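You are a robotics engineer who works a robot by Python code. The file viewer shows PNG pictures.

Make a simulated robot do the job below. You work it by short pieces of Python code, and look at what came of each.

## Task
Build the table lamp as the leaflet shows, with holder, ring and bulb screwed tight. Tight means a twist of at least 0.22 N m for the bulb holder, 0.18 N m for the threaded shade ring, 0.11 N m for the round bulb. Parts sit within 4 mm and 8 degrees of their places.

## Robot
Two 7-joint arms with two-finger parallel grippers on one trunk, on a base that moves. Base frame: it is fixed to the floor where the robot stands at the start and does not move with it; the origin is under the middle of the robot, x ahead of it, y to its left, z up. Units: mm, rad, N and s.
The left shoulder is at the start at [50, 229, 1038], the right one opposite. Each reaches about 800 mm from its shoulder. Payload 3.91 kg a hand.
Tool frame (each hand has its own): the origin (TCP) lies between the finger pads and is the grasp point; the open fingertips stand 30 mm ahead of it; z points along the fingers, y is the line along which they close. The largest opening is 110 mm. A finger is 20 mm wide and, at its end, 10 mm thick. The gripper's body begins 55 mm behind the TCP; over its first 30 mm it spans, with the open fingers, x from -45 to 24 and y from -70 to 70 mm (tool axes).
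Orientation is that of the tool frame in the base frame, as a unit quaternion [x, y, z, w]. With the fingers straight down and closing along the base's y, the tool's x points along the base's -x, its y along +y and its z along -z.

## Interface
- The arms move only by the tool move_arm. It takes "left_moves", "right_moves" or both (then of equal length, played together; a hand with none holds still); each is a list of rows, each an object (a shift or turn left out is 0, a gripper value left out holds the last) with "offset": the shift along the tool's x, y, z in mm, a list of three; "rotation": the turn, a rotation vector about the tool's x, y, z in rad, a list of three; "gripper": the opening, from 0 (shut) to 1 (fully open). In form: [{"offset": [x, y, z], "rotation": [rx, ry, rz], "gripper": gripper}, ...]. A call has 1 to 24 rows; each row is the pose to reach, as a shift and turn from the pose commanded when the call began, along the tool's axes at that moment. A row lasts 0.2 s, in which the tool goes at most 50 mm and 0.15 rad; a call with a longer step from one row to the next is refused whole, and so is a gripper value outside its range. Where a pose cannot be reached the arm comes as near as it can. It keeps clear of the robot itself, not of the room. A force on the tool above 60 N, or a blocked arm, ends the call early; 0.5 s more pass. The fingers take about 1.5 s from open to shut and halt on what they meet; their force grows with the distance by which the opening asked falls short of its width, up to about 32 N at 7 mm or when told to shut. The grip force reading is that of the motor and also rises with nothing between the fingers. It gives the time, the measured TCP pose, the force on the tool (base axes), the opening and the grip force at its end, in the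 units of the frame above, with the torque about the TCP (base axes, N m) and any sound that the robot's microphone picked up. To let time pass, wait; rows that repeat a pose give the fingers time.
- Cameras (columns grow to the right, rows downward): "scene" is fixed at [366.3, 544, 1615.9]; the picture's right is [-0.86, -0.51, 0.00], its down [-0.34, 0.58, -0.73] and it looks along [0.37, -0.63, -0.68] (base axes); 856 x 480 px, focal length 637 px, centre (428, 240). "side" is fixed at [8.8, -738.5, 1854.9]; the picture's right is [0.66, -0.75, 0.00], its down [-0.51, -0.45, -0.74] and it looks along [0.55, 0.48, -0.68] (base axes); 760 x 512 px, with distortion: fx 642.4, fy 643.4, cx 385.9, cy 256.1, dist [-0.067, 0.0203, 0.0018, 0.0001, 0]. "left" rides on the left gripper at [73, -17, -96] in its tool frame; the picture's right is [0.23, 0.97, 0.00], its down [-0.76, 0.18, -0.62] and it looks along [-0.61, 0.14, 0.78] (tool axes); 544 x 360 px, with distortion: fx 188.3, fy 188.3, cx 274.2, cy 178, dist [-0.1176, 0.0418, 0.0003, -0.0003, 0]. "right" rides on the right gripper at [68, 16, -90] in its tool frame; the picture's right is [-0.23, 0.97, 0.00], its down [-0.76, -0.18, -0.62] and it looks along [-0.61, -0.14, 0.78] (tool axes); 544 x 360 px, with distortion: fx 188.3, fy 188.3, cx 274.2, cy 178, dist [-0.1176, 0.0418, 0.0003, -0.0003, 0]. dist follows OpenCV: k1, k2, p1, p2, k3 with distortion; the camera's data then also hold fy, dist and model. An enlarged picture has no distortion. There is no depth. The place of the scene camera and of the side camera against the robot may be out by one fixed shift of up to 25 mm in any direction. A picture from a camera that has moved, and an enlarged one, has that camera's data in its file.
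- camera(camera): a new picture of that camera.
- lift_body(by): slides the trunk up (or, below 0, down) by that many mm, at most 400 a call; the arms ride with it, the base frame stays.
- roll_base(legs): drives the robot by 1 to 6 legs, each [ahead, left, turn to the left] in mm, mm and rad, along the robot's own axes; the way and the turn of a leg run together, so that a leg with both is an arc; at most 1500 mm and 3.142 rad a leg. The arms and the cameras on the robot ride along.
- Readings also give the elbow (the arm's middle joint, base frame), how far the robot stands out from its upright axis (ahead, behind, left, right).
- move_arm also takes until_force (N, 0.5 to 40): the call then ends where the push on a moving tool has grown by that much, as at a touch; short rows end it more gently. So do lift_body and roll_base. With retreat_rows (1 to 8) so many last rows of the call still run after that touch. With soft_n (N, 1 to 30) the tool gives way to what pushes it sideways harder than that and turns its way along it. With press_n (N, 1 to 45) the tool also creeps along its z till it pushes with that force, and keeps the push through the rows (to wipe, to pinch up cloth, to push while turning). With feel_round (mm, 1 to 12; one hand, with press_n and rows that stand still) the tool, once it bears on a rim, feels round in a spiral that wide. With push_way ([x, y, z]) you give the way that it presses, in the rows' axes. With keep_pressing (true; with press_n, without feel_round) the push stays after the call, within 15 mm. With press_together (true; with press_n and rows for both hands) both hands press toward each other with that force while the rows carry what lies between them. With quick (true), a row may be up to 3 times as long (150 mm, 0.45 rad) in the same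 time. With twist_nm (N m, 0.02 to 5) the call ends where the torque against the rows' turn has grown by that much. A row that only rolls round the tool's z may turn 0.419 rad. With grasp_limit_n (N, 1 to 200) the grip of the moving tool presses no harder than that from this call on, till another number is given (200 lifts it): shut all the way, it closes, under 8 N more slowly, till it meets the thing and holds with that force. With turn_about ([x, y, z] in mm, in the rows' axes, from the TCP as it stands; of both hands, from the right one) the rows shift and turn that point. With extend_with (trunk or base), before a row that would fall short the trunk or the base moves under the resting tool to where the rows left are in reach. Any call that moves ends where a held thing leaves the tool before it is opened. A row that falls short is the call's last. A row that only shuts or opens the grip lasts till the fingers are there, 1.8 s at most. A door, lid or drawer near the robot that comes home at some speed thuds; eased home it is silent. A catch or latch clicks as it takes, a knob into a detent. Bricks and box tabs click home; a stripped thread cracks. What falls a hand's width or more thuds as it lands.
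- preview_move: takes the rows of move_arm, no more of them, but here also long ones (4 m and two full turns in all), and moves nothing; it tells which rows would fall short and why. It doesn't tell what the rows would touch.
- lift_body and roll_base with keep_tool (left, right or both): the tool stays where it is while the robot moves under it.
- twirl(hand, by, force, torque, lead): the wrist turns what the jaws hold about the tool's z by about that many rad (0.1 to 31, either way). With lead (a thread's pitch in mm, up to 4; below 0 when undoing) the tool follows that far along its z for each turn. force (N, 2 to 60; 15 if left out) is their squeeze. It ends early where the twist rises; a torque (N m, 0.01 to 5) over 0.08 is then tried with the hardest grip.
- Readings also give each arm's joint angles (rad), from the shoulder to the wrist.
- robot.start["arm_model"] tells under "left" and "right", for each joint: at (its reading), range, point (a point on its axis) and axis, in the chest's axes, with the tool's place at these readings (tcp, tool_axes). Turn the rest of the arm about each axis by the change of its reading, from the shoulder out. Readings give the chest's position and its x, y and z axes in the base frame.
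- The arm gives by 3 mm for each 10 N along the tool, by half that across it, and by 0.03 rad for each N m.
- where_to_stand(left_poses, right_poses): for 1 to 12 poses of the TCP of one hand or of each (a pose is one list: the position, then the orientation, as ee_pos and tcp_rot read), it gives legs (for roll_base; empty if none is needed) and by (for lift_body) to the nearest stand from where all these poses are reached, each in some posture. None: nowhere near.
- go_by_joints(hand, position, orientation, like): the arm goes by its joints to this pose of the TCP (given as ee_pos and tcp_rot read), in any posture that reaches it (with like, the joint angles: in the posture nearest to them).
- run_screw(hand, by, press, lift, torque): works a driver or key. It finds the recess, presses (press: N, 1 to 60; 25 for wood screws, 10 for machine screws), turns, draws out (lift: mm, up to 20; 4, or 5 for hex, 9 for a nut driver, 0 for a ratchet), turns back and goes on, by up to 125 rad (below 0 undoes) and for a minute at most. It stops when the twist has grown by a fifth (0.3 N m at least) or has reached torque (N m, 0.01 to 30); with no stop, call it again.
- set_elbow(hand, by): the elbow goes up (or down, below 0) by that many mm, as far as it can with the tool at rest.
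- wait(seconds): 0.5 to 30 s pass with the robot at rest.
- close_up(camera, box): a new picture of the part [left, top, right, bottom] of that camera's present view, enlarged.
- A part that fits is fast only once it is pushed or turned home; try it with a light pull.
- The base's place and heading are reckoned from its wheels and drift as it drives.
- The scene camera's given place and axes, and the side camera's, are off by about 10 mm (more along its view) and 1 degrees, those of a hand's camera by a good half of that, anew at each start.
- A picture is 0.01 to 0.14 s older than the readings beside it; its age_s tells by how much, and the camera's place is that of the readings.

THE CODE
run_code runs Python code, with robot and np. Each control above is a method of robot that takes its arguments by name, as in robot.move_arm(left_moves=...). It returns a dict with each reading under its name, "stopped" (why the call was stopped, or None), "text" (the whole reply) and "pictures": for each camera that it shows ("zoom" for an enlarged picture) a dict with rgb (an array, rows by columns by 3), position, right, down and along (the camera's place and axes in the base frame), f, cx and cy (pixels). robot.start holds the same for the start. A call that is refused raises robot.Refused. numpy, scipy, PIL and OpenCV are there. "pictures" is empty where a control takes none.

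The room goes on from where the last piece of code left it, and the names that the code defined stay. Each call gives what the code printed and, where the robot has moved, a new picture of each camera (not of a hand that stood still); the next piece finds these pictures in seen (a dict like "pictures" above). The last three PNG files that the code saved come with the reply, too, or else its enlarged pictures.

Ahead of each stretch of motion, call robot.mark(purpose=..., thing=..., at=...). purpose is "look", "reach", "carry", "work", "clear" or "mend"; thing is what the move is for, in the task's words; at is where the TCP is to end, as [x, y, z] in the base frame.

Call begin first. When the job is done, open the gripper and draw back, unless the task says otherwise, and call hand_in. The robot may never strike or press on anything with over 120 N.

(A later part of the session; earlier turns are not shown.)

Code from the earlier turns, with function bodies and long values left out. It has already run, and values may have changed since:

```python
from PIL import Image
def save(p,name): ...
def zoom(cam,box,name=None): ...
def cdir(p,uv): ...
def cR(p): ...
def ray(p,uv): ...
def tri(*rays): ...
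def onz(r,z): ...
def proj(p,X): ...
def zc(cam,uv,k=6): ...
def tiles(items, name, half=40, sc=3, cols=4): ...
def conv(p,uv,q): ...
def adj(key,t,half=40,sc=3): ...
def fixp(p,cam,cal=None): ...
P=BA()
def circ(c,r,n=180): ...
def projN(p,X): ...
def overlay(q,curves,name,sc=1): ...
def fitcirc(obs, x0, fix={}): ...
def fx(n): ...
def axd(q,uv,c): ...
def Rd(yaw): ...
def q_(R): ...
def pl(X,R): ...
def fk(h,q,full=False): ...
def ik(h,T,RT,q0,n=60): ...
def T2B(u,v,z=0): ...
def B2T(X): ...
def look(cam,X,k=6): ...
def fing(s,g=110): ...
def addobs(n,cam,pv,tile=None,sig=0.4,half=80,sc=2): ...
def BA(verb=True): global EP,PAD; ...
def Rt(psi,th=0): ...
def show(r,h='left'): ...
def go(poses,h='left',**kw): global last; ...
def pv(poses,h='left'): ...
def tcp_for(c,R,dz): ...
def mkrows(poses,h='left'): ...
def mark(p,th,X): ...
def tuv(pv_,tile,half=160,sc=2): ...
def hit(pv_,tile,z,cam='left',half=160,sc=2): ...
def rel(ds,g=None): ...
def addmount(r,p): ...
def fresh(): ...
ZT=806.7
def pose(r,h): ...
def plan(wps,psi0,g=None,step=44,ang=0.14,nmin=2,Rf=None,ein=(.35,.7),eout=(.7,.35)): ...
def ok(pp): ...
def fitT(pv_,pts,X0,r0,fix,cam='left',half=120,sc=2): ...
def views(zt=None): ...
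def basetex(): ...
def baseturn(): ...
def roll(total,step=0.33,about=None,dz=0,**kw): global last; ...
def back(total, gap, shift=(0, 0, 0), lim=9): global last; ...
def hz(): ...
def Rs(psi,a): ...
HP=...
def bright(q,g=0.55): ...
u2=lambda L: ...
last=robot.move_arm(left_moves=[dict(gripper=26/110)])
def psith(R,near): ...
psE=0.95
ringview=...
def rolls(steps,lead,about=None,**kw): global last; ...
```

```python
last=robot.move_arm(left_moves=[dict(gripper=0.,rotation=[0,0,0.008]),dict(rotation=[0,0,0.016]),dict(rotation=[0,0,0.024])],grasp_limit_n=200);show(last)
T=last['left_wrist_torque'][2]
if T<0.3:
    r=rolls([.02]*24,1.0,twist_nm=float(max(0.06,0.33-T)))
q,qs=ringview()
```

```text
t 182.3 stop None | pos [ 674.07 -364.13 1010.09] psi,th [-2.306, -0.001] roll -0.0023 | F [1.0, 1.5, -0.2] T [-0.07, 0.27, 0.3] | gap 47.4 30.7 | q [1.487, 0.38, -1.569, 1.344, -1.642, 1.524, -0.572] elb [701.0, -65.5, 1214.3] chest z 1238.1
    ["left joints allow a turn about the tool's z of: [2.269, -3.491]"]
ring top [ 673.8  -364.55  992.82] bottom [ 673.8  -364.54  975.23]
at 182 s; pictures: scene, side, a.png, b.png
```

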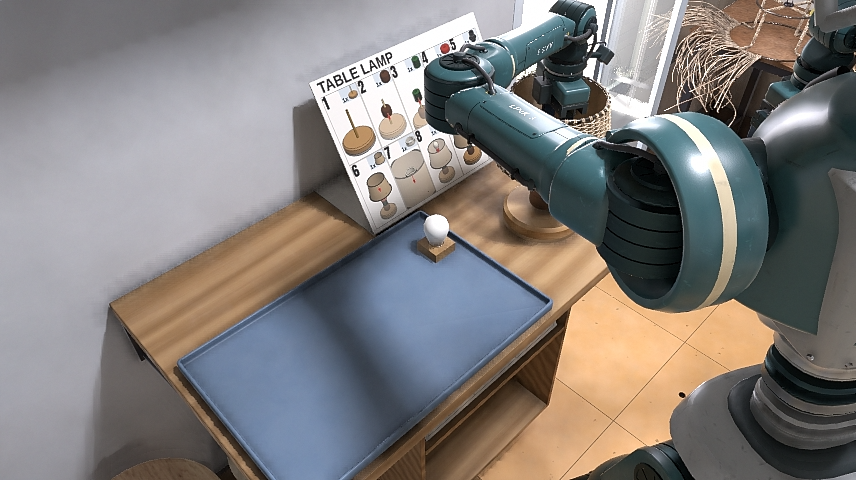

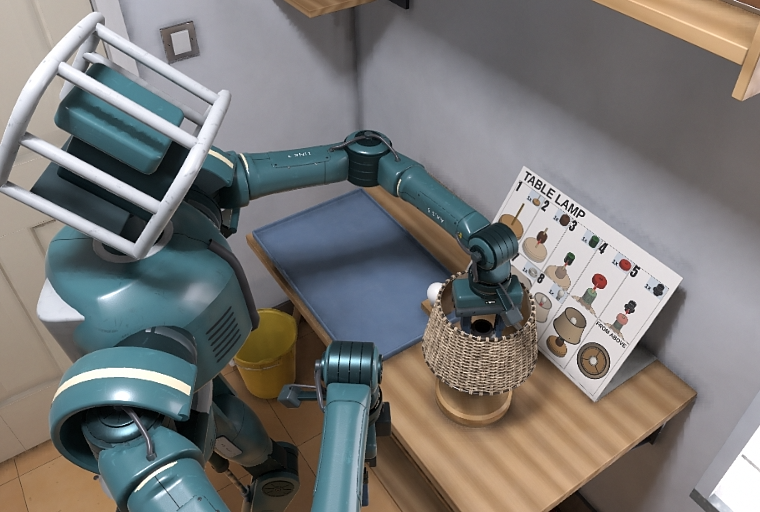

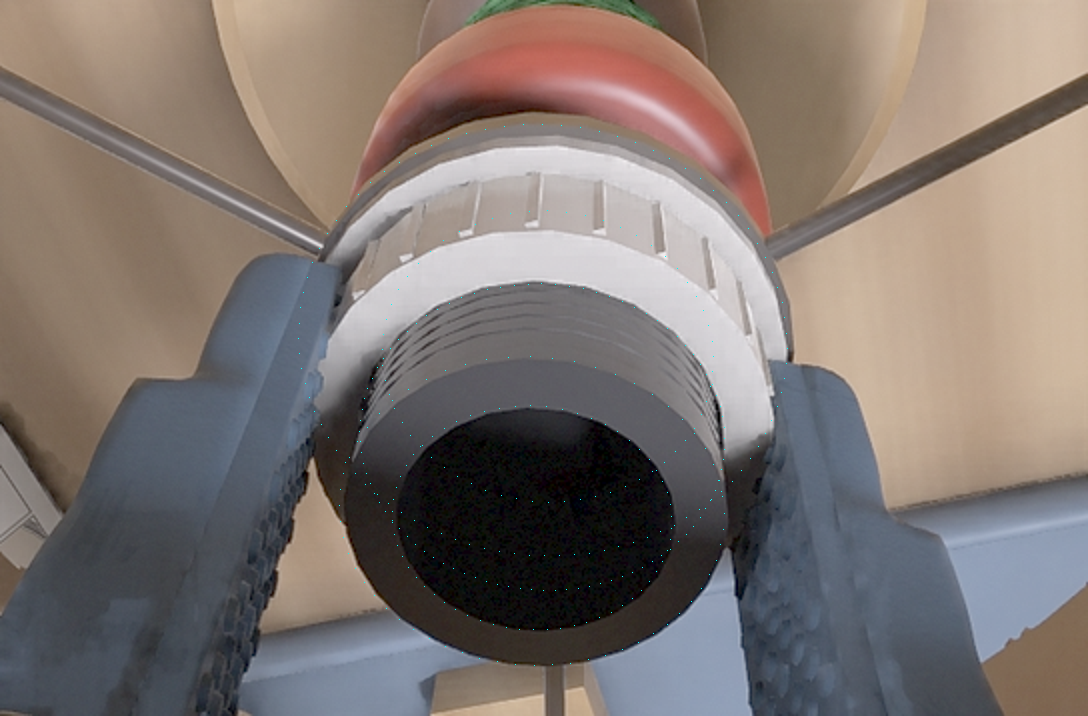

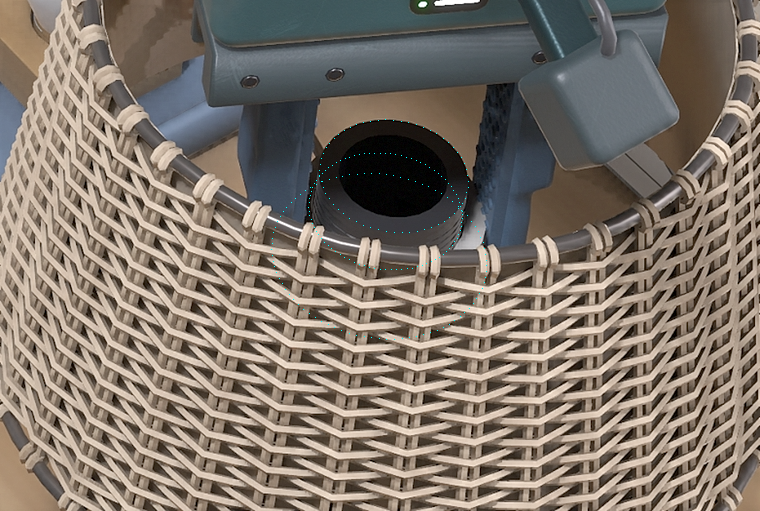

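```python
t,R=pose(last,'left');mark('clear','shade ring',t+[0,0,115])
last=robot.move_arm(left_moves=[dict(gripper=62/110)]);show(last)
t,R=pose(last,'left');p0=-2.32;psU=-0.4;gU=P['bulb']+[0,0,14]
pp=plan([(t+[0,0,45],p0+.08,0),(t+[2,4,112],p0+.35,0),(t+[62,100,122],p0+.85,0),(np.r_[gU[:2]+[-6,-6],1075],p0+1.35,0),(gU+[0,0,115],psU-.2,0),(gU+[0,0,52],psU,0)],p0,step=45)
for X,Q,g in pp: print(X,round(np.linalg.norm((X-HP)[:2])),(X+Q@[85,-17,-85]),round(np.linalg.norm((X+Q@[85,-17,-85]-HP)[:2])))
if ok(pp):
    mark('reach','round bulb',gU);r=go(pp);print(gU,last['left_ee_pos'])
    NEW={'b':look('left',P['bulb'],3.5)};NEW['h']=look('side',HP)
    tiles([(n,*v) for n,v in NEW.items()],'a.png',half=120,sc=2,cols=2)
    c=HP-[0,0,31.2];overlay(fixp(look('side',c+[0,0,0],2.5)[0],'side'),[circ(c+[0,0,95],80.5,240),circ(c-[0,0,25.4],104,200)],'c.png')
```

```text
t 182.8 stop None | pos [ 673.64 -364.56 1010.58] psi,th [-2.315, 0.0] roll -0.0023 | F [-0.8, 0.4, 0.2] T [-0.02, 0.03, 0.0] | gap 62.4 0.0 | q [1.489, 0.38, -1.569, 1.346, -1.642, 1.524, -0.581] elb [701.0, -65.5, 1214.3] chest z 1238.1
    ['left_mean force: [-0.11, 0.05, 0.31]', 'right_mean force: [0.01, 0.08, -0.18]', "left joints allow a turn about the tool's z of: [2.269, -3.491]"]
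[ 673.64 -364.56 1025.44] 1 [ 629.85 -439.32 1110.49] 86
[ 673.64 -364.56 1055.16] 1 [ 634.02 -441.62 1140.19] 86
[ 674.18 -363.46 1096.44] 2 [ 644.23 -444.77 1181.47] 85
[ 675.42 -360.98 1121.51] 5 [ 656.46 -445.53 1206.54] 82
[ 682.21 -349.62 1126.68] 18 [ 674.56 -435.94 1211.71] 70
[ 698.75 -322.99 1130.05] 49 [ 702.55 -409.56 1215.07] 53
[ 719.04 -290.69 1132.  ] 87 [ 734.21 -376.02 1217.03] 61
[ 736.96 -262.49 1132.53] 121 [ 763.26 -345.07 1217.55] 92
[ 754.5  -235.11 1125.6 ] 153 [ 791.46 -313.5  1210.62] 129
[ 772.58 -207.1  1109.89] 187 [ 819.55 -279.94 1194.91] 169
[ 786.7  -185.83 1089.63] 212 [ 842.86 -251.85 1174.64] 204
[ 792.87 -177.81 1068.54] 222 [ 857.25 -235.84 1153.55] 225
[ 795.84 -174.82 1042.28] 226 [ 867.31 -223.86 1127.28] 240
[ 797.57 -173.13 1010.56] 229 [ 874.89 -212.32 1095.57] 253
[ 797.82 -172.9   974.6 ] 229 [ 879.62 -201.56 1059.6 ] 263
[ 797.82 -172.9   945.22] 229 [ 881.89 -194.   1030.22] 270
[ 797.82 -172.9   930.36] 229 [ 882.73 -190.34 1015.36] 273
17 every row is in reach
t 186.6 stop None | pos [ 797.3  -173.27  929.37] psi,th [-0.401, 0.002] roll 0.0043 | F [-0.5, -0.4, 0.0] T [-0.02, 0.0, 0.01] | gap 62.4 0.1 | q [1.319, 0.955, -1.595, 1.562, -1.716, 1.339, 0.993] elb [728.7, 114.0, 1189.7] chest z 1238.2
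    ["left joints allow a turn about the tool's z of: [4.014, -1.92]"]
[ 797.82 -172.9   878.36] [797.6, -173.6, 930.5]
at 187 s; pictures: scene, left, side, a.png, c.png
```

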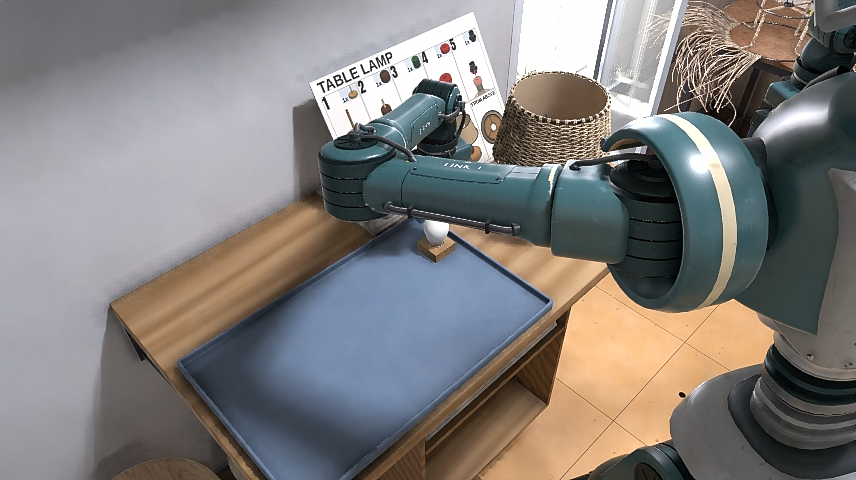

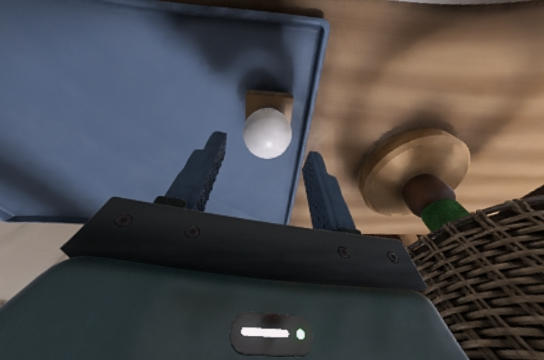

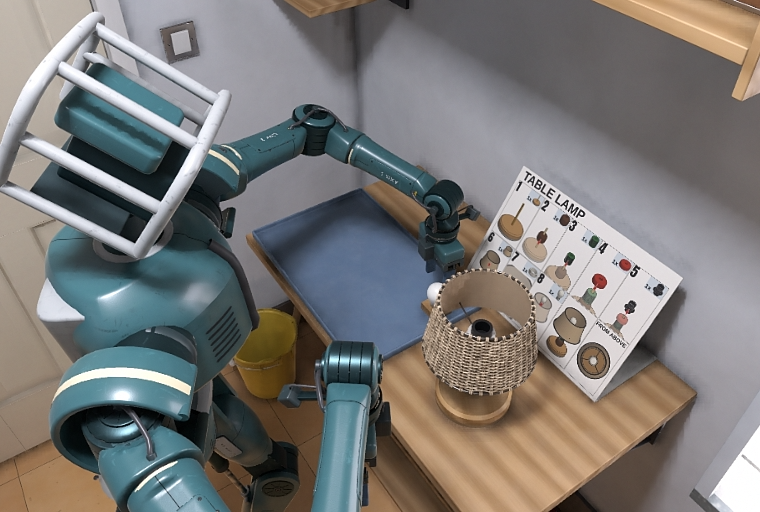

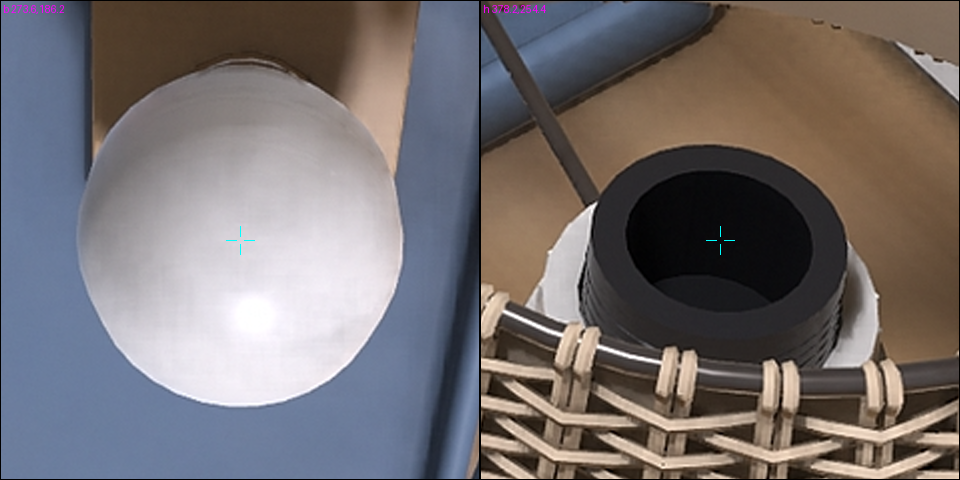

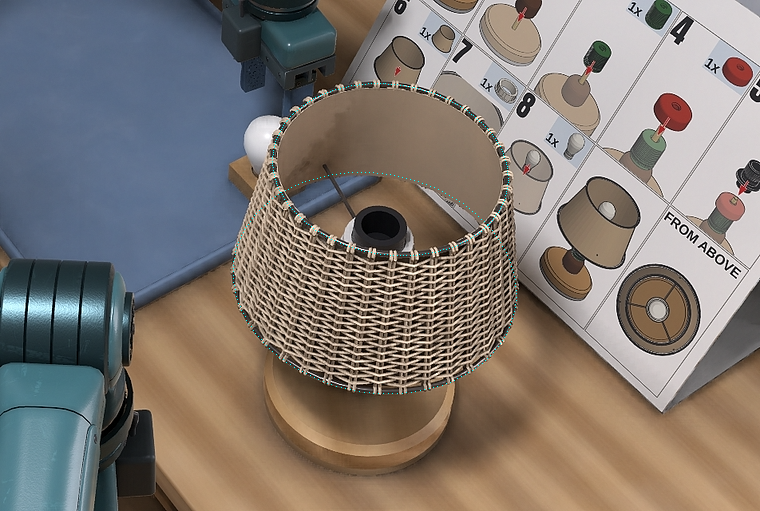

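```python
X=hit(NEW['b'],(240,243),P['bulb'][2],half=120);print(X,P['bulb'])
gU=np.r_[(0.7*X+0.3*P['bulb'])[:2],P['bulb'][2]+13]
r=go(plan([(gU,psU,0)],psU,step=26,ein=(.7,),eout=(.4,))+[(gU,Rt(psU),0)],grasp_limit_n=16);print(gU,last['left_ee_pos'])
NEW={'top':look('left',P['bulb'],3),'sc':look('scene',P['bulb']-[0,0,15]),'sd':look('side',P['bulb'])}
tiles([(n,*v) for n,v in NEW.items()],'c.png',half=120,sc=2,cols=3)
```

```text
[ 797.38 -172.82  864.36] [ 797.82 -172.9   864.36]
t 188.9 stop None | pos [ 797.89 -172.8   878.39] psi,th [-0.404, -0.003] roll -0.0035 | F [-0.9, -0.4, 0.8] T [0.01, 0.01, 0.0] | gap 42.8 15.5 | q [1.23, 0.902, -1.618, 1.475, -1.759, 1.244, 0.974] elb [727.3, 100.0, 1169.4] chest z 1238.2
    ["left joints allow a turn about the tool's z of: [3.84, -1.92]"]
[ 797.51 -172.84  877.36] [798.4, -172.1, 878.4]
at 189 s; pictures: scene, left, side, c.png
```

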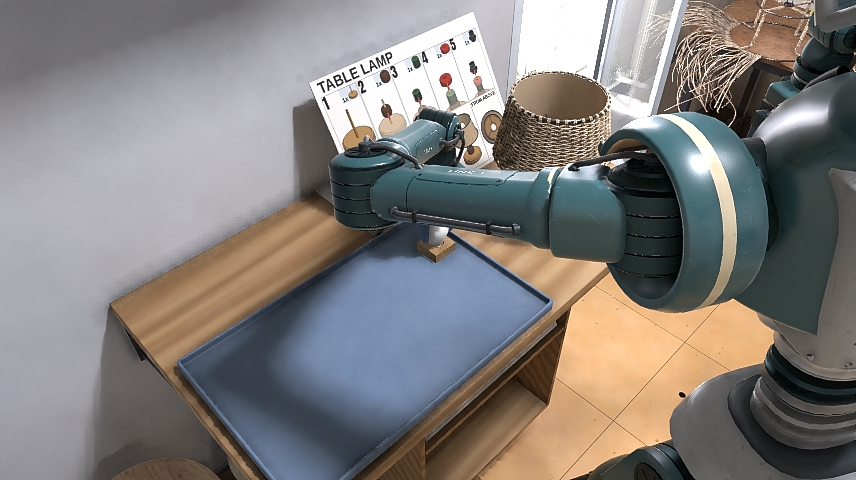

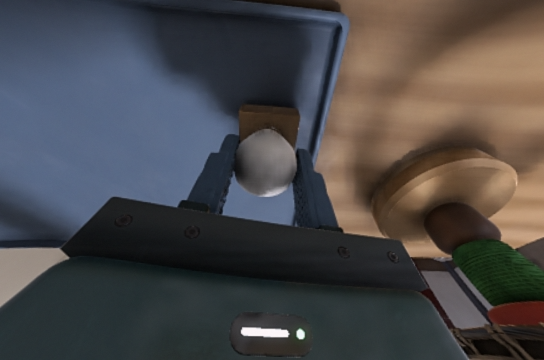

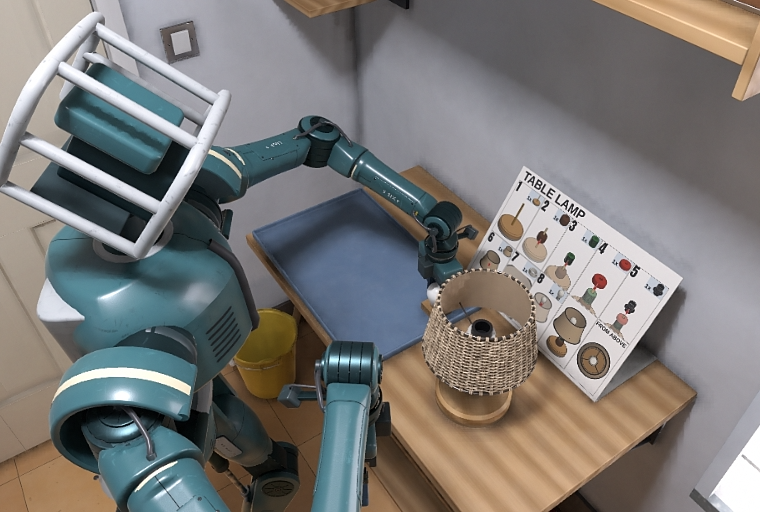

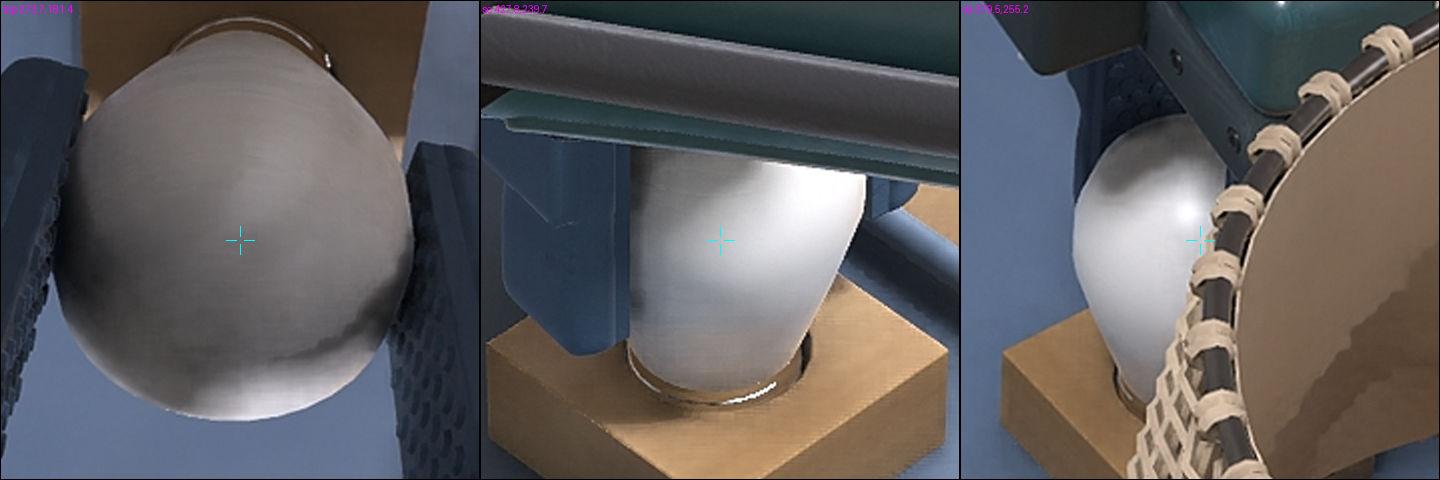

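```python
t,R=pose(last,'left');BG=NEW['top']
X=hit(NEW['top'],(234,240),P['bulb'][2],half=120);HT=R.T@(X-t);HB=R.T@(np.r_[X[:2],ZT]-t);print(HT,HB)
tg=HP+[-0.3,0.5,15]-Rt(psE)@HB
pp=plan([(t+[0,0,45],psU,0),(t+[0,0,170],psU+.25,0),(t+[-22,-35,268],psU+.6,0),(np.r_[tg[:2]+[52,80],1170],psU+.95,0),(np.r_[tg[:2]+[6,9],1156],psE-.1,0),(tg+[0,0,25],psE,0),(tg,psE,0)],psU,step=36,ein=(.2,.45,.75))
for X,Q,g in pp: print(X,round(np.linalg.norm((X-HP)[:2])))
def bulbview():
    t,R=pose(last,'left');c=t+R@HT;bot=t+R@HB;print('bulb centre',c,'bottom',bot)
    cs=[circ(c,22.4,90),circ(bot+[0,0,21],13,60),circ(bot+[0,0,3],13,40),circ(HP,18.8,60)]
    q=fixp(look('left',c-[0,0,15],3)[0],'left');overlay(bright(q,.7),cs,'a.png',2)
    qs=fixp(look('side',c-[0,0,30],9)[0],'side');overlay(bright(qs,.75),cs+[circ(HP,13.7,40)],'b.png');return q,qs
if ok(pp):
    mark('carry','round bulb',tg-[0,0,30]);r=go(pp);print(tg,last['left_ee_pos']);q,qs=bulbview()
```

```text
[-0.16 -0.54 14.03] [ 0.01 -0.34 71.69]
[ 797.89 -172.8   885.3 ] 229
[ 797.89 -172.8   900.84] 229
[ 797.89 -172.8   926.75] 229
[ 797.89 -172.8   961.29] 229
[ 797.89 -172.8   995.83] 229
[ 797.89 -172.8  1030.37] 229
[ 797.15 -173.99 1064.84] 228
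[ 792.34 -181.68 1098.11] 219
[ 784.19 -194.66 1128.99] 203
[ 772.54 -213.05 1150.13] 182
[ 755.36 -239.67 1161.95] 150
[ 736.92 -268.07 1168.65] 116
[ 718.18 -297.01 1169.63] 82
[ 699.53 -325.87 1166.28] 47
[ 681.73 -353.3  1158.06] 15
[ 674.41 -364.3  1130.14] 1
[ 673.83 -365.18 1106.02] 0
[ 673.83 -365.18 1093.93] 0
18 every row is in reach
t 192.9 stop None | pos [ 674.96 -365.88 1094.54] psi,th [0.954, -0.001] roll 0.0041 | F [-0.9, -1.1, -1.0] T [-0.01, 0.01, -0.02] | gap 42.8 16.0 | q [1.628, 0.375, -1.517, 1.333, -1.539, 1.655, 2.681] elb [702.7, -68.7, 1257.9] chest z 1238.6
    ["left joints allow a turn about the tool's z of: [5.585, -0.349]"]
[ 673.83 -365.18 1093.93] [675.7, -366.5, 1092.8]
bulb centre [ 674.47 -365.73 1080.51] bottom [ 674.91 -365.87 1022.85]
at 193 s; pictures: scene, left, side, a.png, b.png
```

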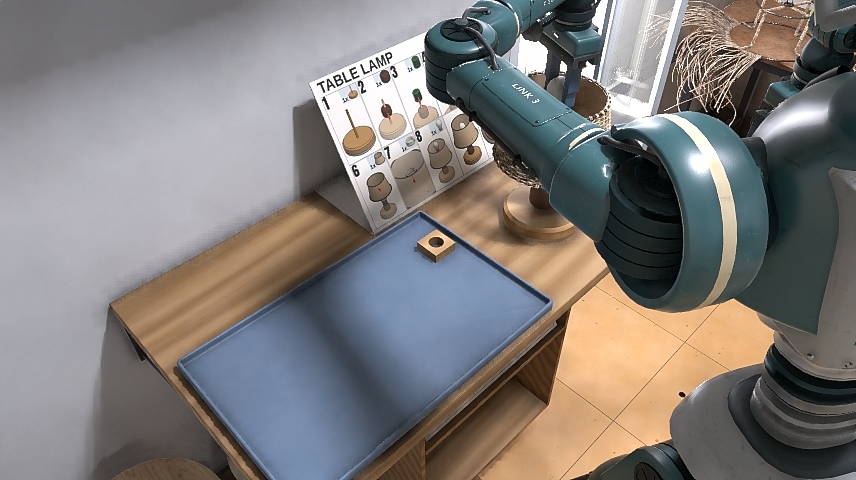

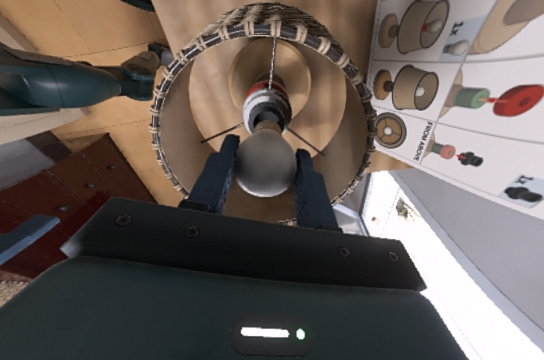

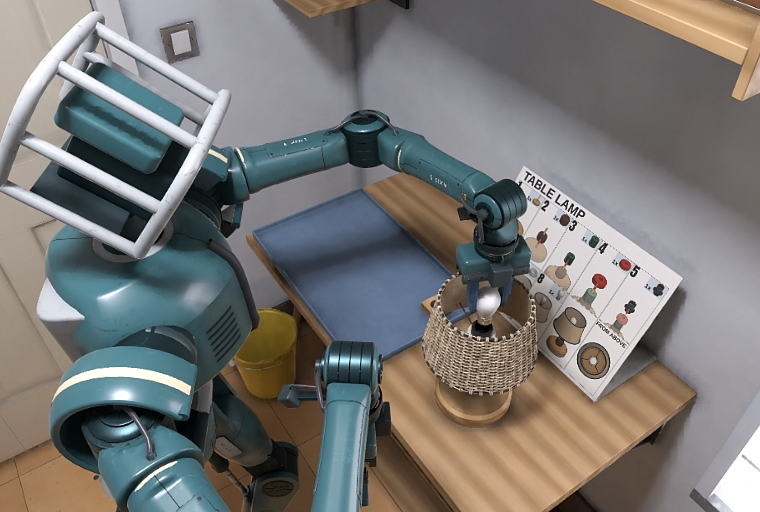

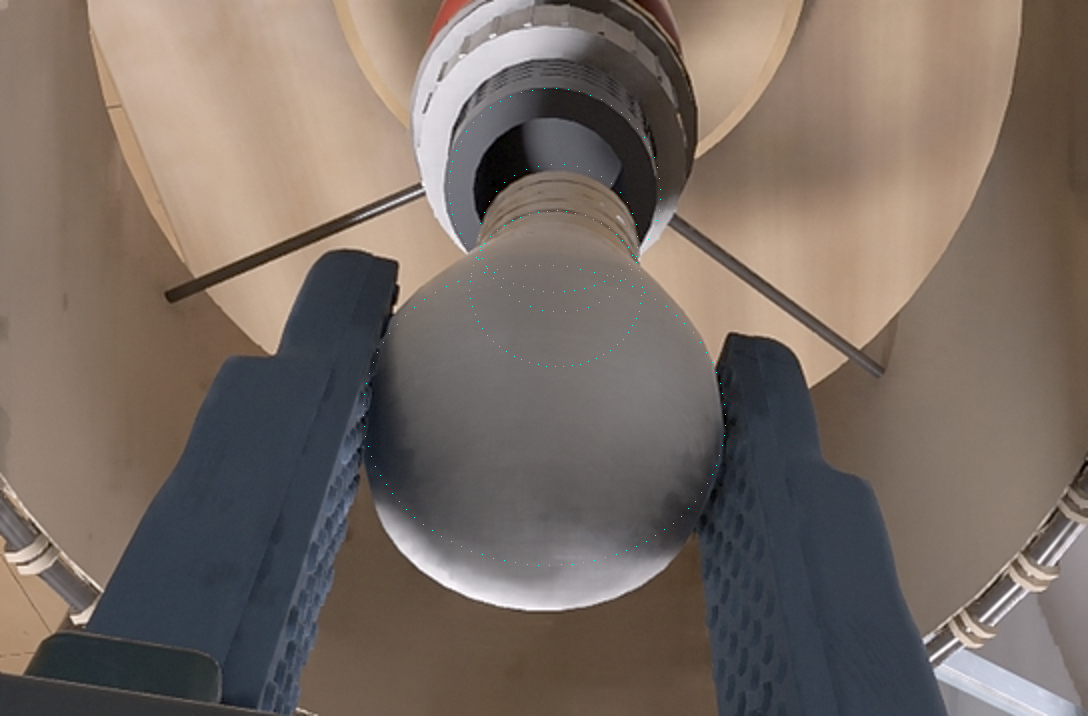

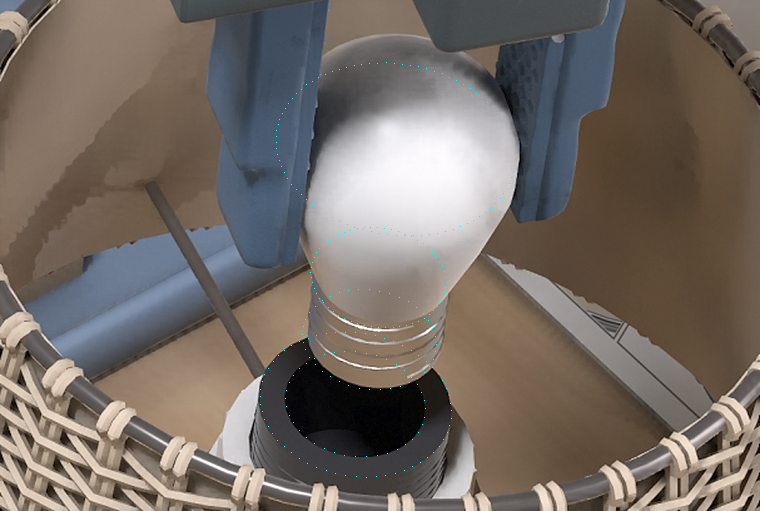

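```python
t,R=pose(last,'left');bot=t+R@HB
q=fixp(look('left',bot,7)[0],'left');qs=fixp(look('side',bot+[0,0,2],14)[0],'side')
cs=[circ(bot+[0,0,23],13,60),circ(bot+[0,0,6],13,60),circ(HP,18.8,60),circ(HP,13.7,60)]
overlay(bright(q,.7),cs,'a.png',2);overlay(bright(qs,.75),cs,'b.png',2)
```

```text
at 193 s; pictures: a.png, b.png
```

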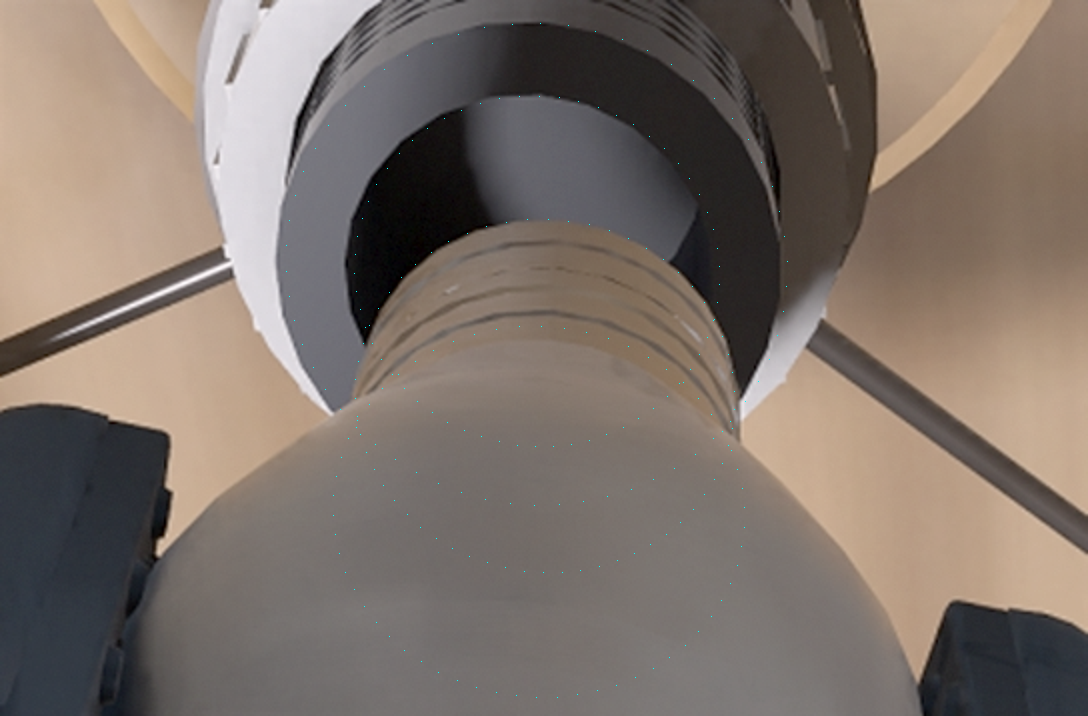

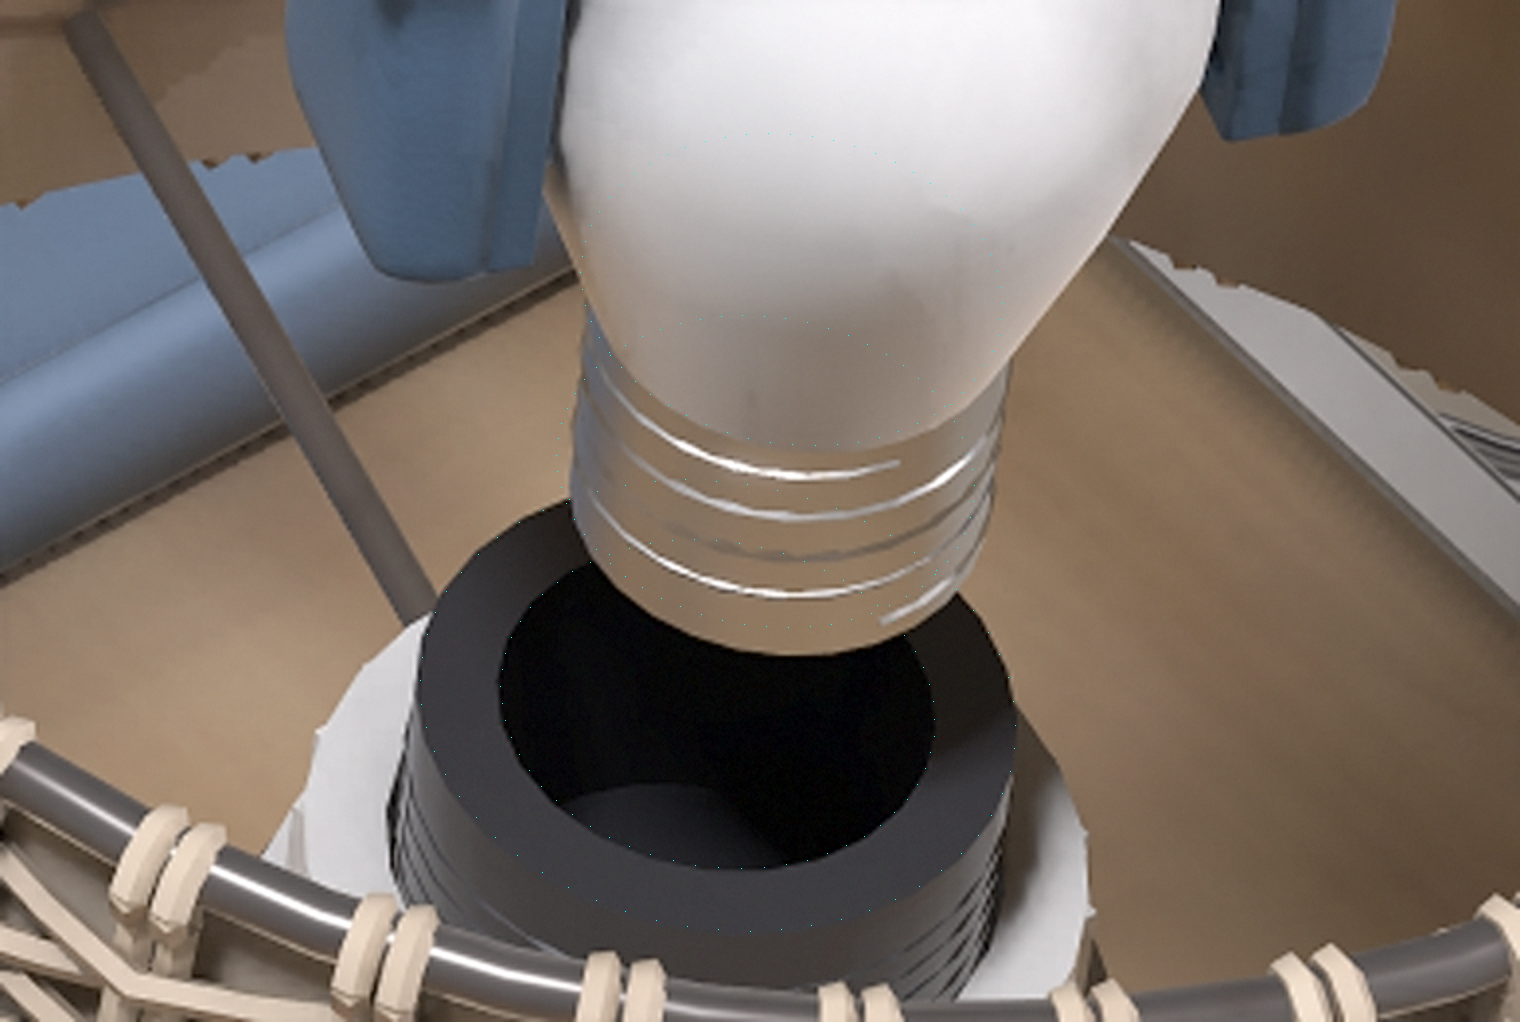

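```python
a,e=fitcirc([(qs,u2([(571,500),(600,567),(680,630),(793,656),(900,635),(960,590),(990,520)])),(q,u2([(370,332),(410,272),(470,232),(541,219),(620,235),(680,272),(720,325)]))],np.r_[bot,13]);print('cap edge',a,e)
print('junction',fitcirc([(qs,u2([(640,385),(720,435),(820,451),(900,440),(975,402),(590,300),(1012,355)])),(q,u2([(450,360),(540,338),(620,356)]))],np.r_[bot+[0,0,23],13]))
b,e=fitcirc([(qs,u2([(499,685),(590,563),(735,870),(935,720),(880,825),(560,802)])),(q,u2([(345,270),(400,148),(527,95),(660,148),(710,268)]))],np.r_[HP,13]);print('socket',b,e,HP,bot)
```

```text
cap edge [ 674.86 -366.96 1027.33   13.26] 0.41
junction (array([ 674.74, -366.89, 1046.47,   13.35]), np.float64(0.19))
socket [ 673.5  -365.52 1007.45   13.74] 0.38 [ 673.85 -365.48 1007.24] [ 674.91 -365.87 1022.85]
at 193 s; pictures: none, as the robot has not moved
```

```python
d=np.array([-1.3,1.45,0])
r=go(rel([d+[0,0,-z] for z in (5,13,17,20,23,27,31,35,39,43)]),until_force=3)
print(last['left_ee_pos']);q,qs=bulbview()
```

```text
t 195.2 stop stopped in row 8 (left hand): the force on the tool changed by as much as was asked; the commanded pose now lies on the row's line, as far along as the tool got | pos [ 673.88 -364.97 1065.74] psi,th [0.953, -0.003] roll 0.0042 | F [2.0, -2.0, 0.5] T [0.0, 0.05, -0.03] | gap 42.8 16.2 | q [1.581, 0.386, -1.538, 1.356, -1.571, 1.606, 2.69] elb [708.8, -67.2, 1245.4] chest z 1238.6
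    ["left joints allow a turn about the tool's z of: [5.585, -0.175]", "stopped in row 8 (left hand): the force on the tool changed by as much as was asked; the commanded pose now lies on the row's line, as far along as the tool got"]
[674.1, -363.7, 1064.7]
bulb centre [ 673.37 -364.86 1051.71] bottom [ 673.72 -365.13  994.05]
at 195 s; pictures: scene, left, side, a.png, b.png
```

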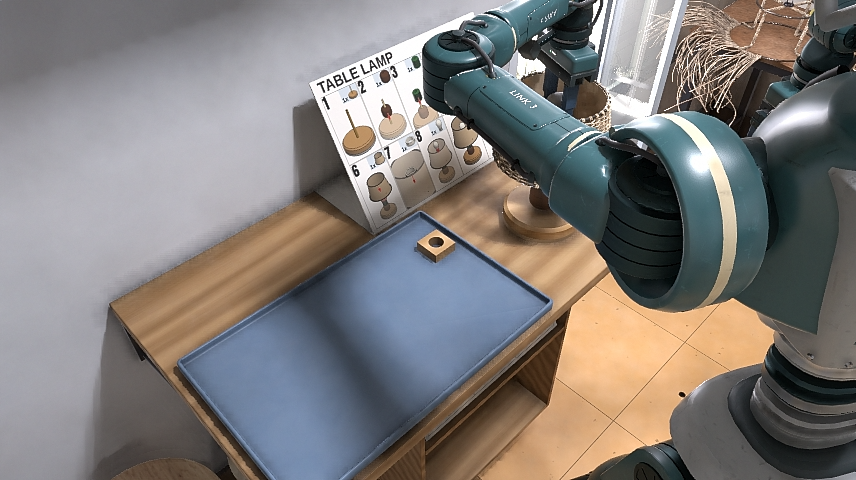

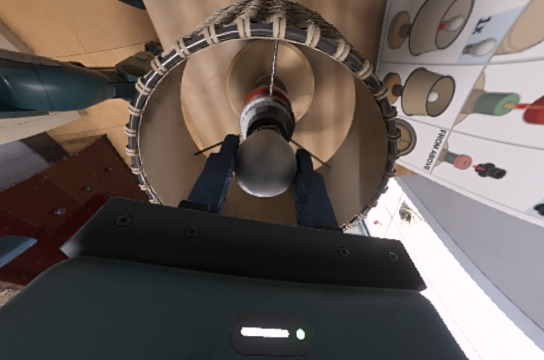

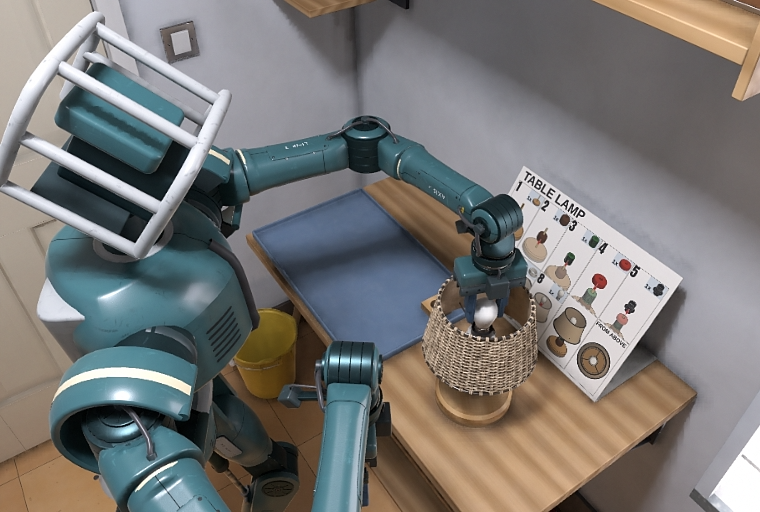

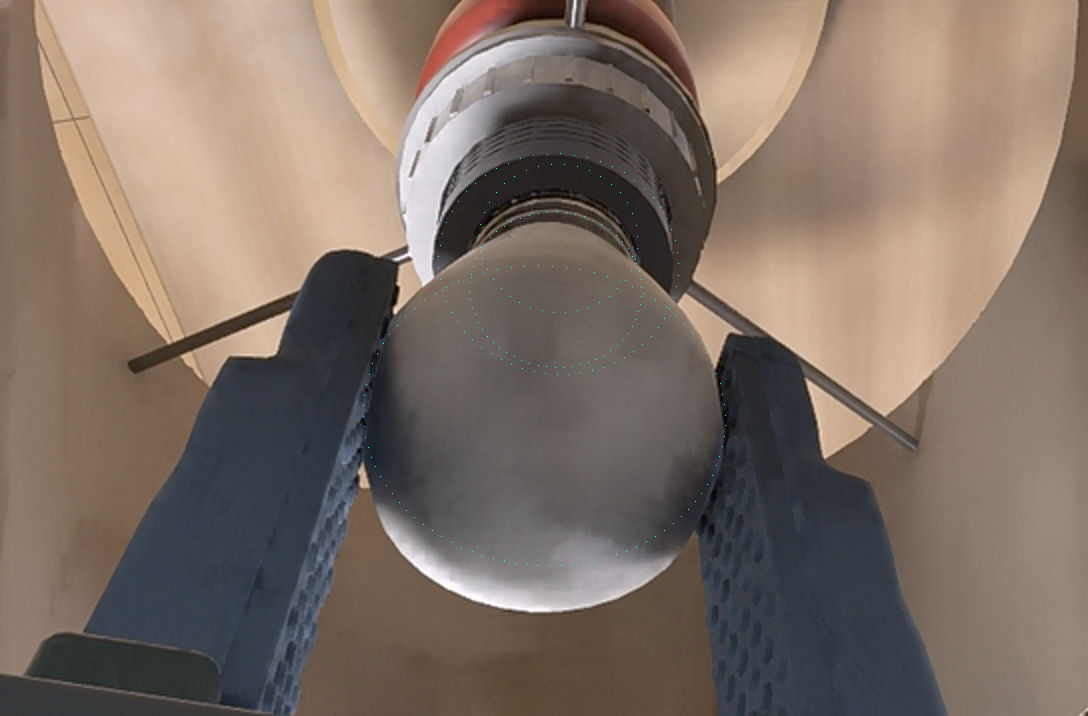

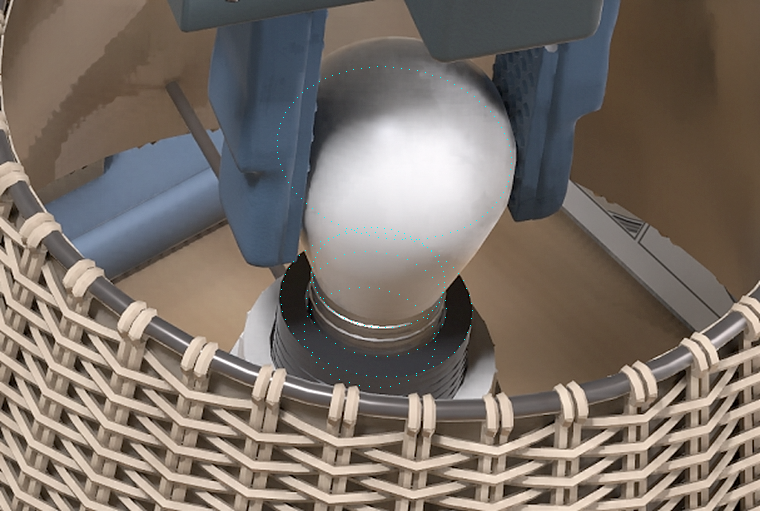

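```python
t,R=pose(last,'left');mark('work','round bulb',t-[0,0,9])
o=R.T@np.array([0.3,-0.3,0])
rows=[dict(offset=[float(o[0]),float(o[1]),0.],rotation=[0,0,float(a)]) for a in np.linspace(0,5.4,17)[1:]]
last=robot.move_arm(left_moves=rows,press_n=3,twist_nm=0.12);show(last);print(last['left_ee_pos']);q,qs=bulbview()
```

```text
t 198.9 stop None | pos [ 674.21 -364.38 1062.51] psi,th [1.837, -0.0] roll 0.0024 | F [-0.2, -0.8, 2.8] T [0.02, 0.04, 0.02] | gap 42.8 15.6 | q [1.567, 0.384, -1.524, 1.353, -1.585, 1.614, -2.71] elb [702.1, -66.8, 1239.5] chest z 1238.6
    ["left joints allow a turn about the tool's z of: [0.175, -5.76]"]
[673.9, -364.8, 1062.2]
bulb centre [ 673.77 -364.67 1048.47] bottom [ 674.06 -364.44  990.82]
at 199 s; pictures: scene, left, side, a.png, b.png
```

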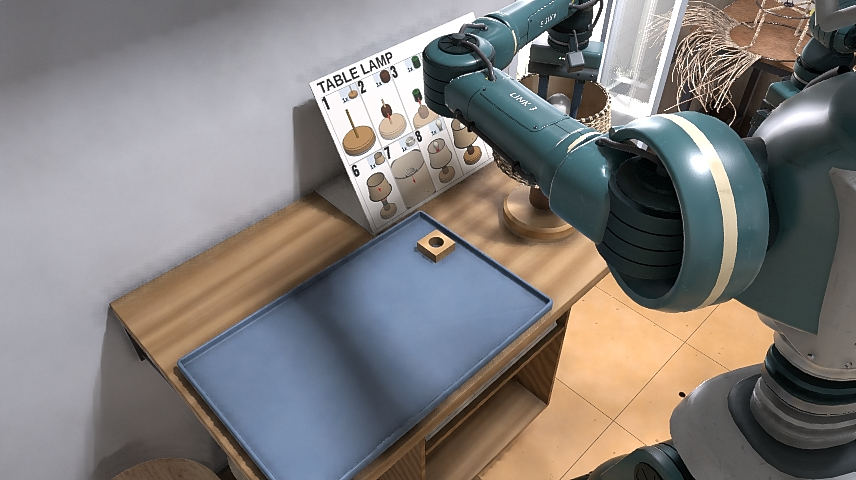

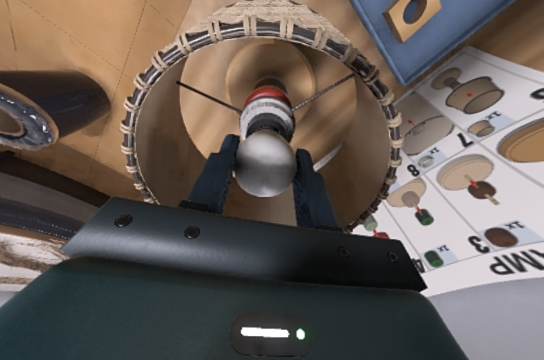

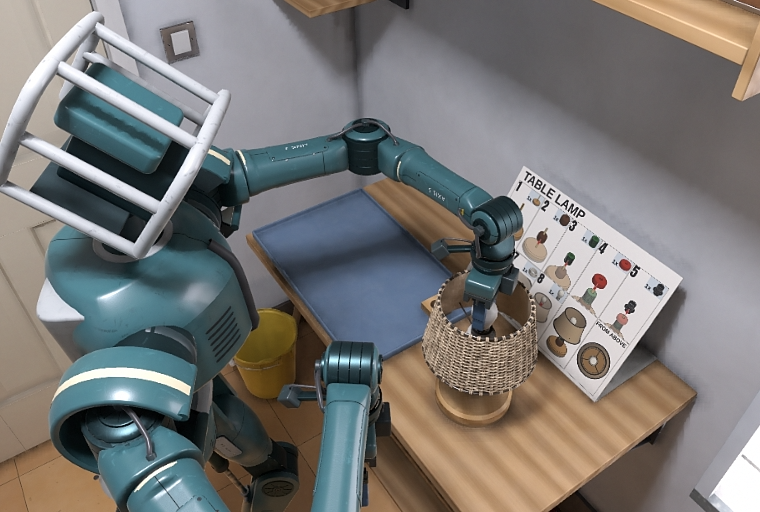

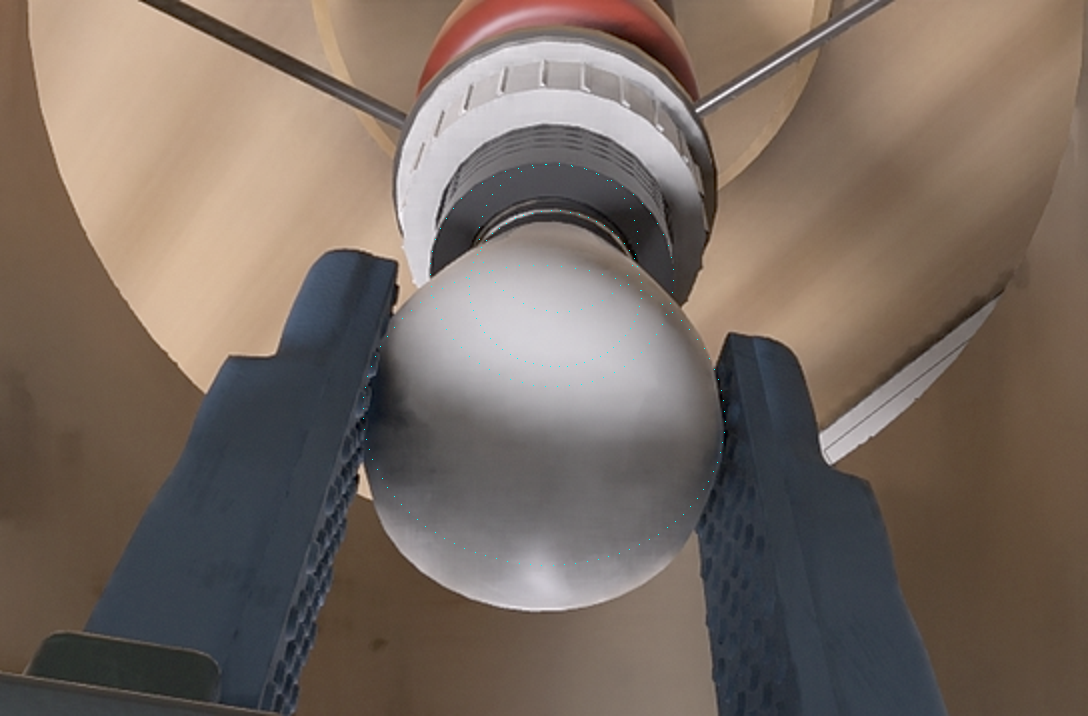

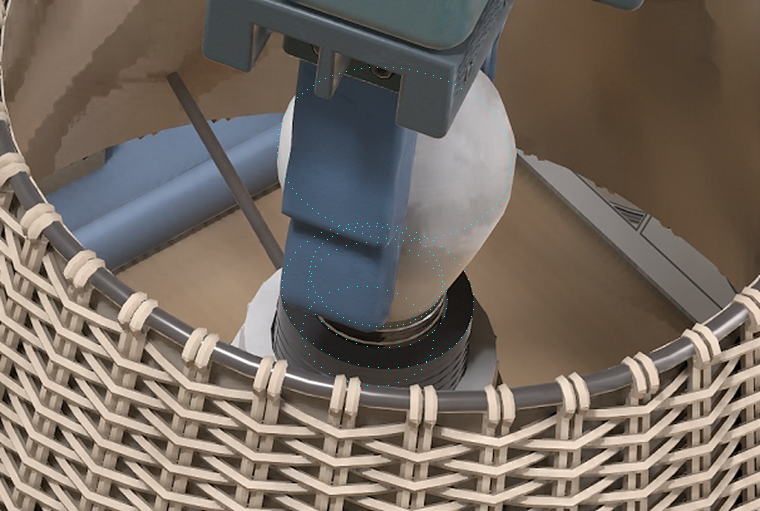

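```python
back(5.4,54,(0,-0.1,0.7),lim=8)
r=roll(5.4,step=0.3,dz=3.1,twist_nm=0.1)
if not r['stopped']:
    back(5.4,54,lim=8)
    r=roll(5.4,step=0.226,dz=3.1,twist_nm=0.1)
q,qs=bulbview()
```

```text
t 203.7 stop None | pos [ 674.44 -365.61 1063.07] psi,th [0.952, -0.001] roll 0.0052 | F [0.4, -0.3, 0.2] T [-0.03, 0.01, -0.03] | gap 43.6 6.1 | q [1.527, 0.384, -1.468, 1.356, -1.632, 1.644, 2.69] elb [701.2, -67.2, 1229.3] chest z 1241.1
    ["left joints allow a turn about the tool's z of: [5.585, -0.349]"]
t 207.9 stop None | pos [ 673.88 -364.62 1058.12] psi,th [1.835, -0.003] roll -0.0024 | F [-2.4, -0.9, 0.1] T [-0.01, -0.02, 0.04] | gap 43.6 6.4 | q [1.548, 0.386, -1.511, 1.354, -1.6, 1.613, -2.712] elb [700.3, -66.1, 1236.5] chest z 1241.1
    ["left joints allow a turn about the tool's z of: [0.175, -5.76]"]
[672.6, -364.4, 1059.2]
t 212.9 stop None | pos [ 673.05 -365.17 1057.65] psi,th [0.953, 0.003] roll 0.0022 | F [0.0, 0.9, 0.2] T [0.01, -0.01, -0.02] | gap 43.1 4.8 | q [1.532, 0.382, -1.485, 1.356, -1.623, 1.634, 2.69] elb [701.6, -65.7, 1231.7] chest z 1240.6
    ["left joints allow a turn about the tool's z of: [5.585, -0.349]"]
t 218.3 stop None | pos [ 672.69 -365.76 1056.86] psi,th [1.831, -0.006] roll 0.0 | F [-2.6, -1.9, 0.8] T [0.0, -0.02, -0.03] | gap 43.1 5.5 | q [1.55, 0.386, -1.52, 1.358, -1.6, 1.604, -2.712] elb [702.2, -65.0, 1237.1] chest z 1240.5
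    ["left joints allow a turn about the tool's z of: [0.175, -5.76]"]
[672.9, -364.9, 1056.8]
bulb centre [ 672.23 -366.13 1042.83] bottom [ 672.47 -366.24  985.17]
at 218 s; pictures: scene, left, side, a.png, b.png
```

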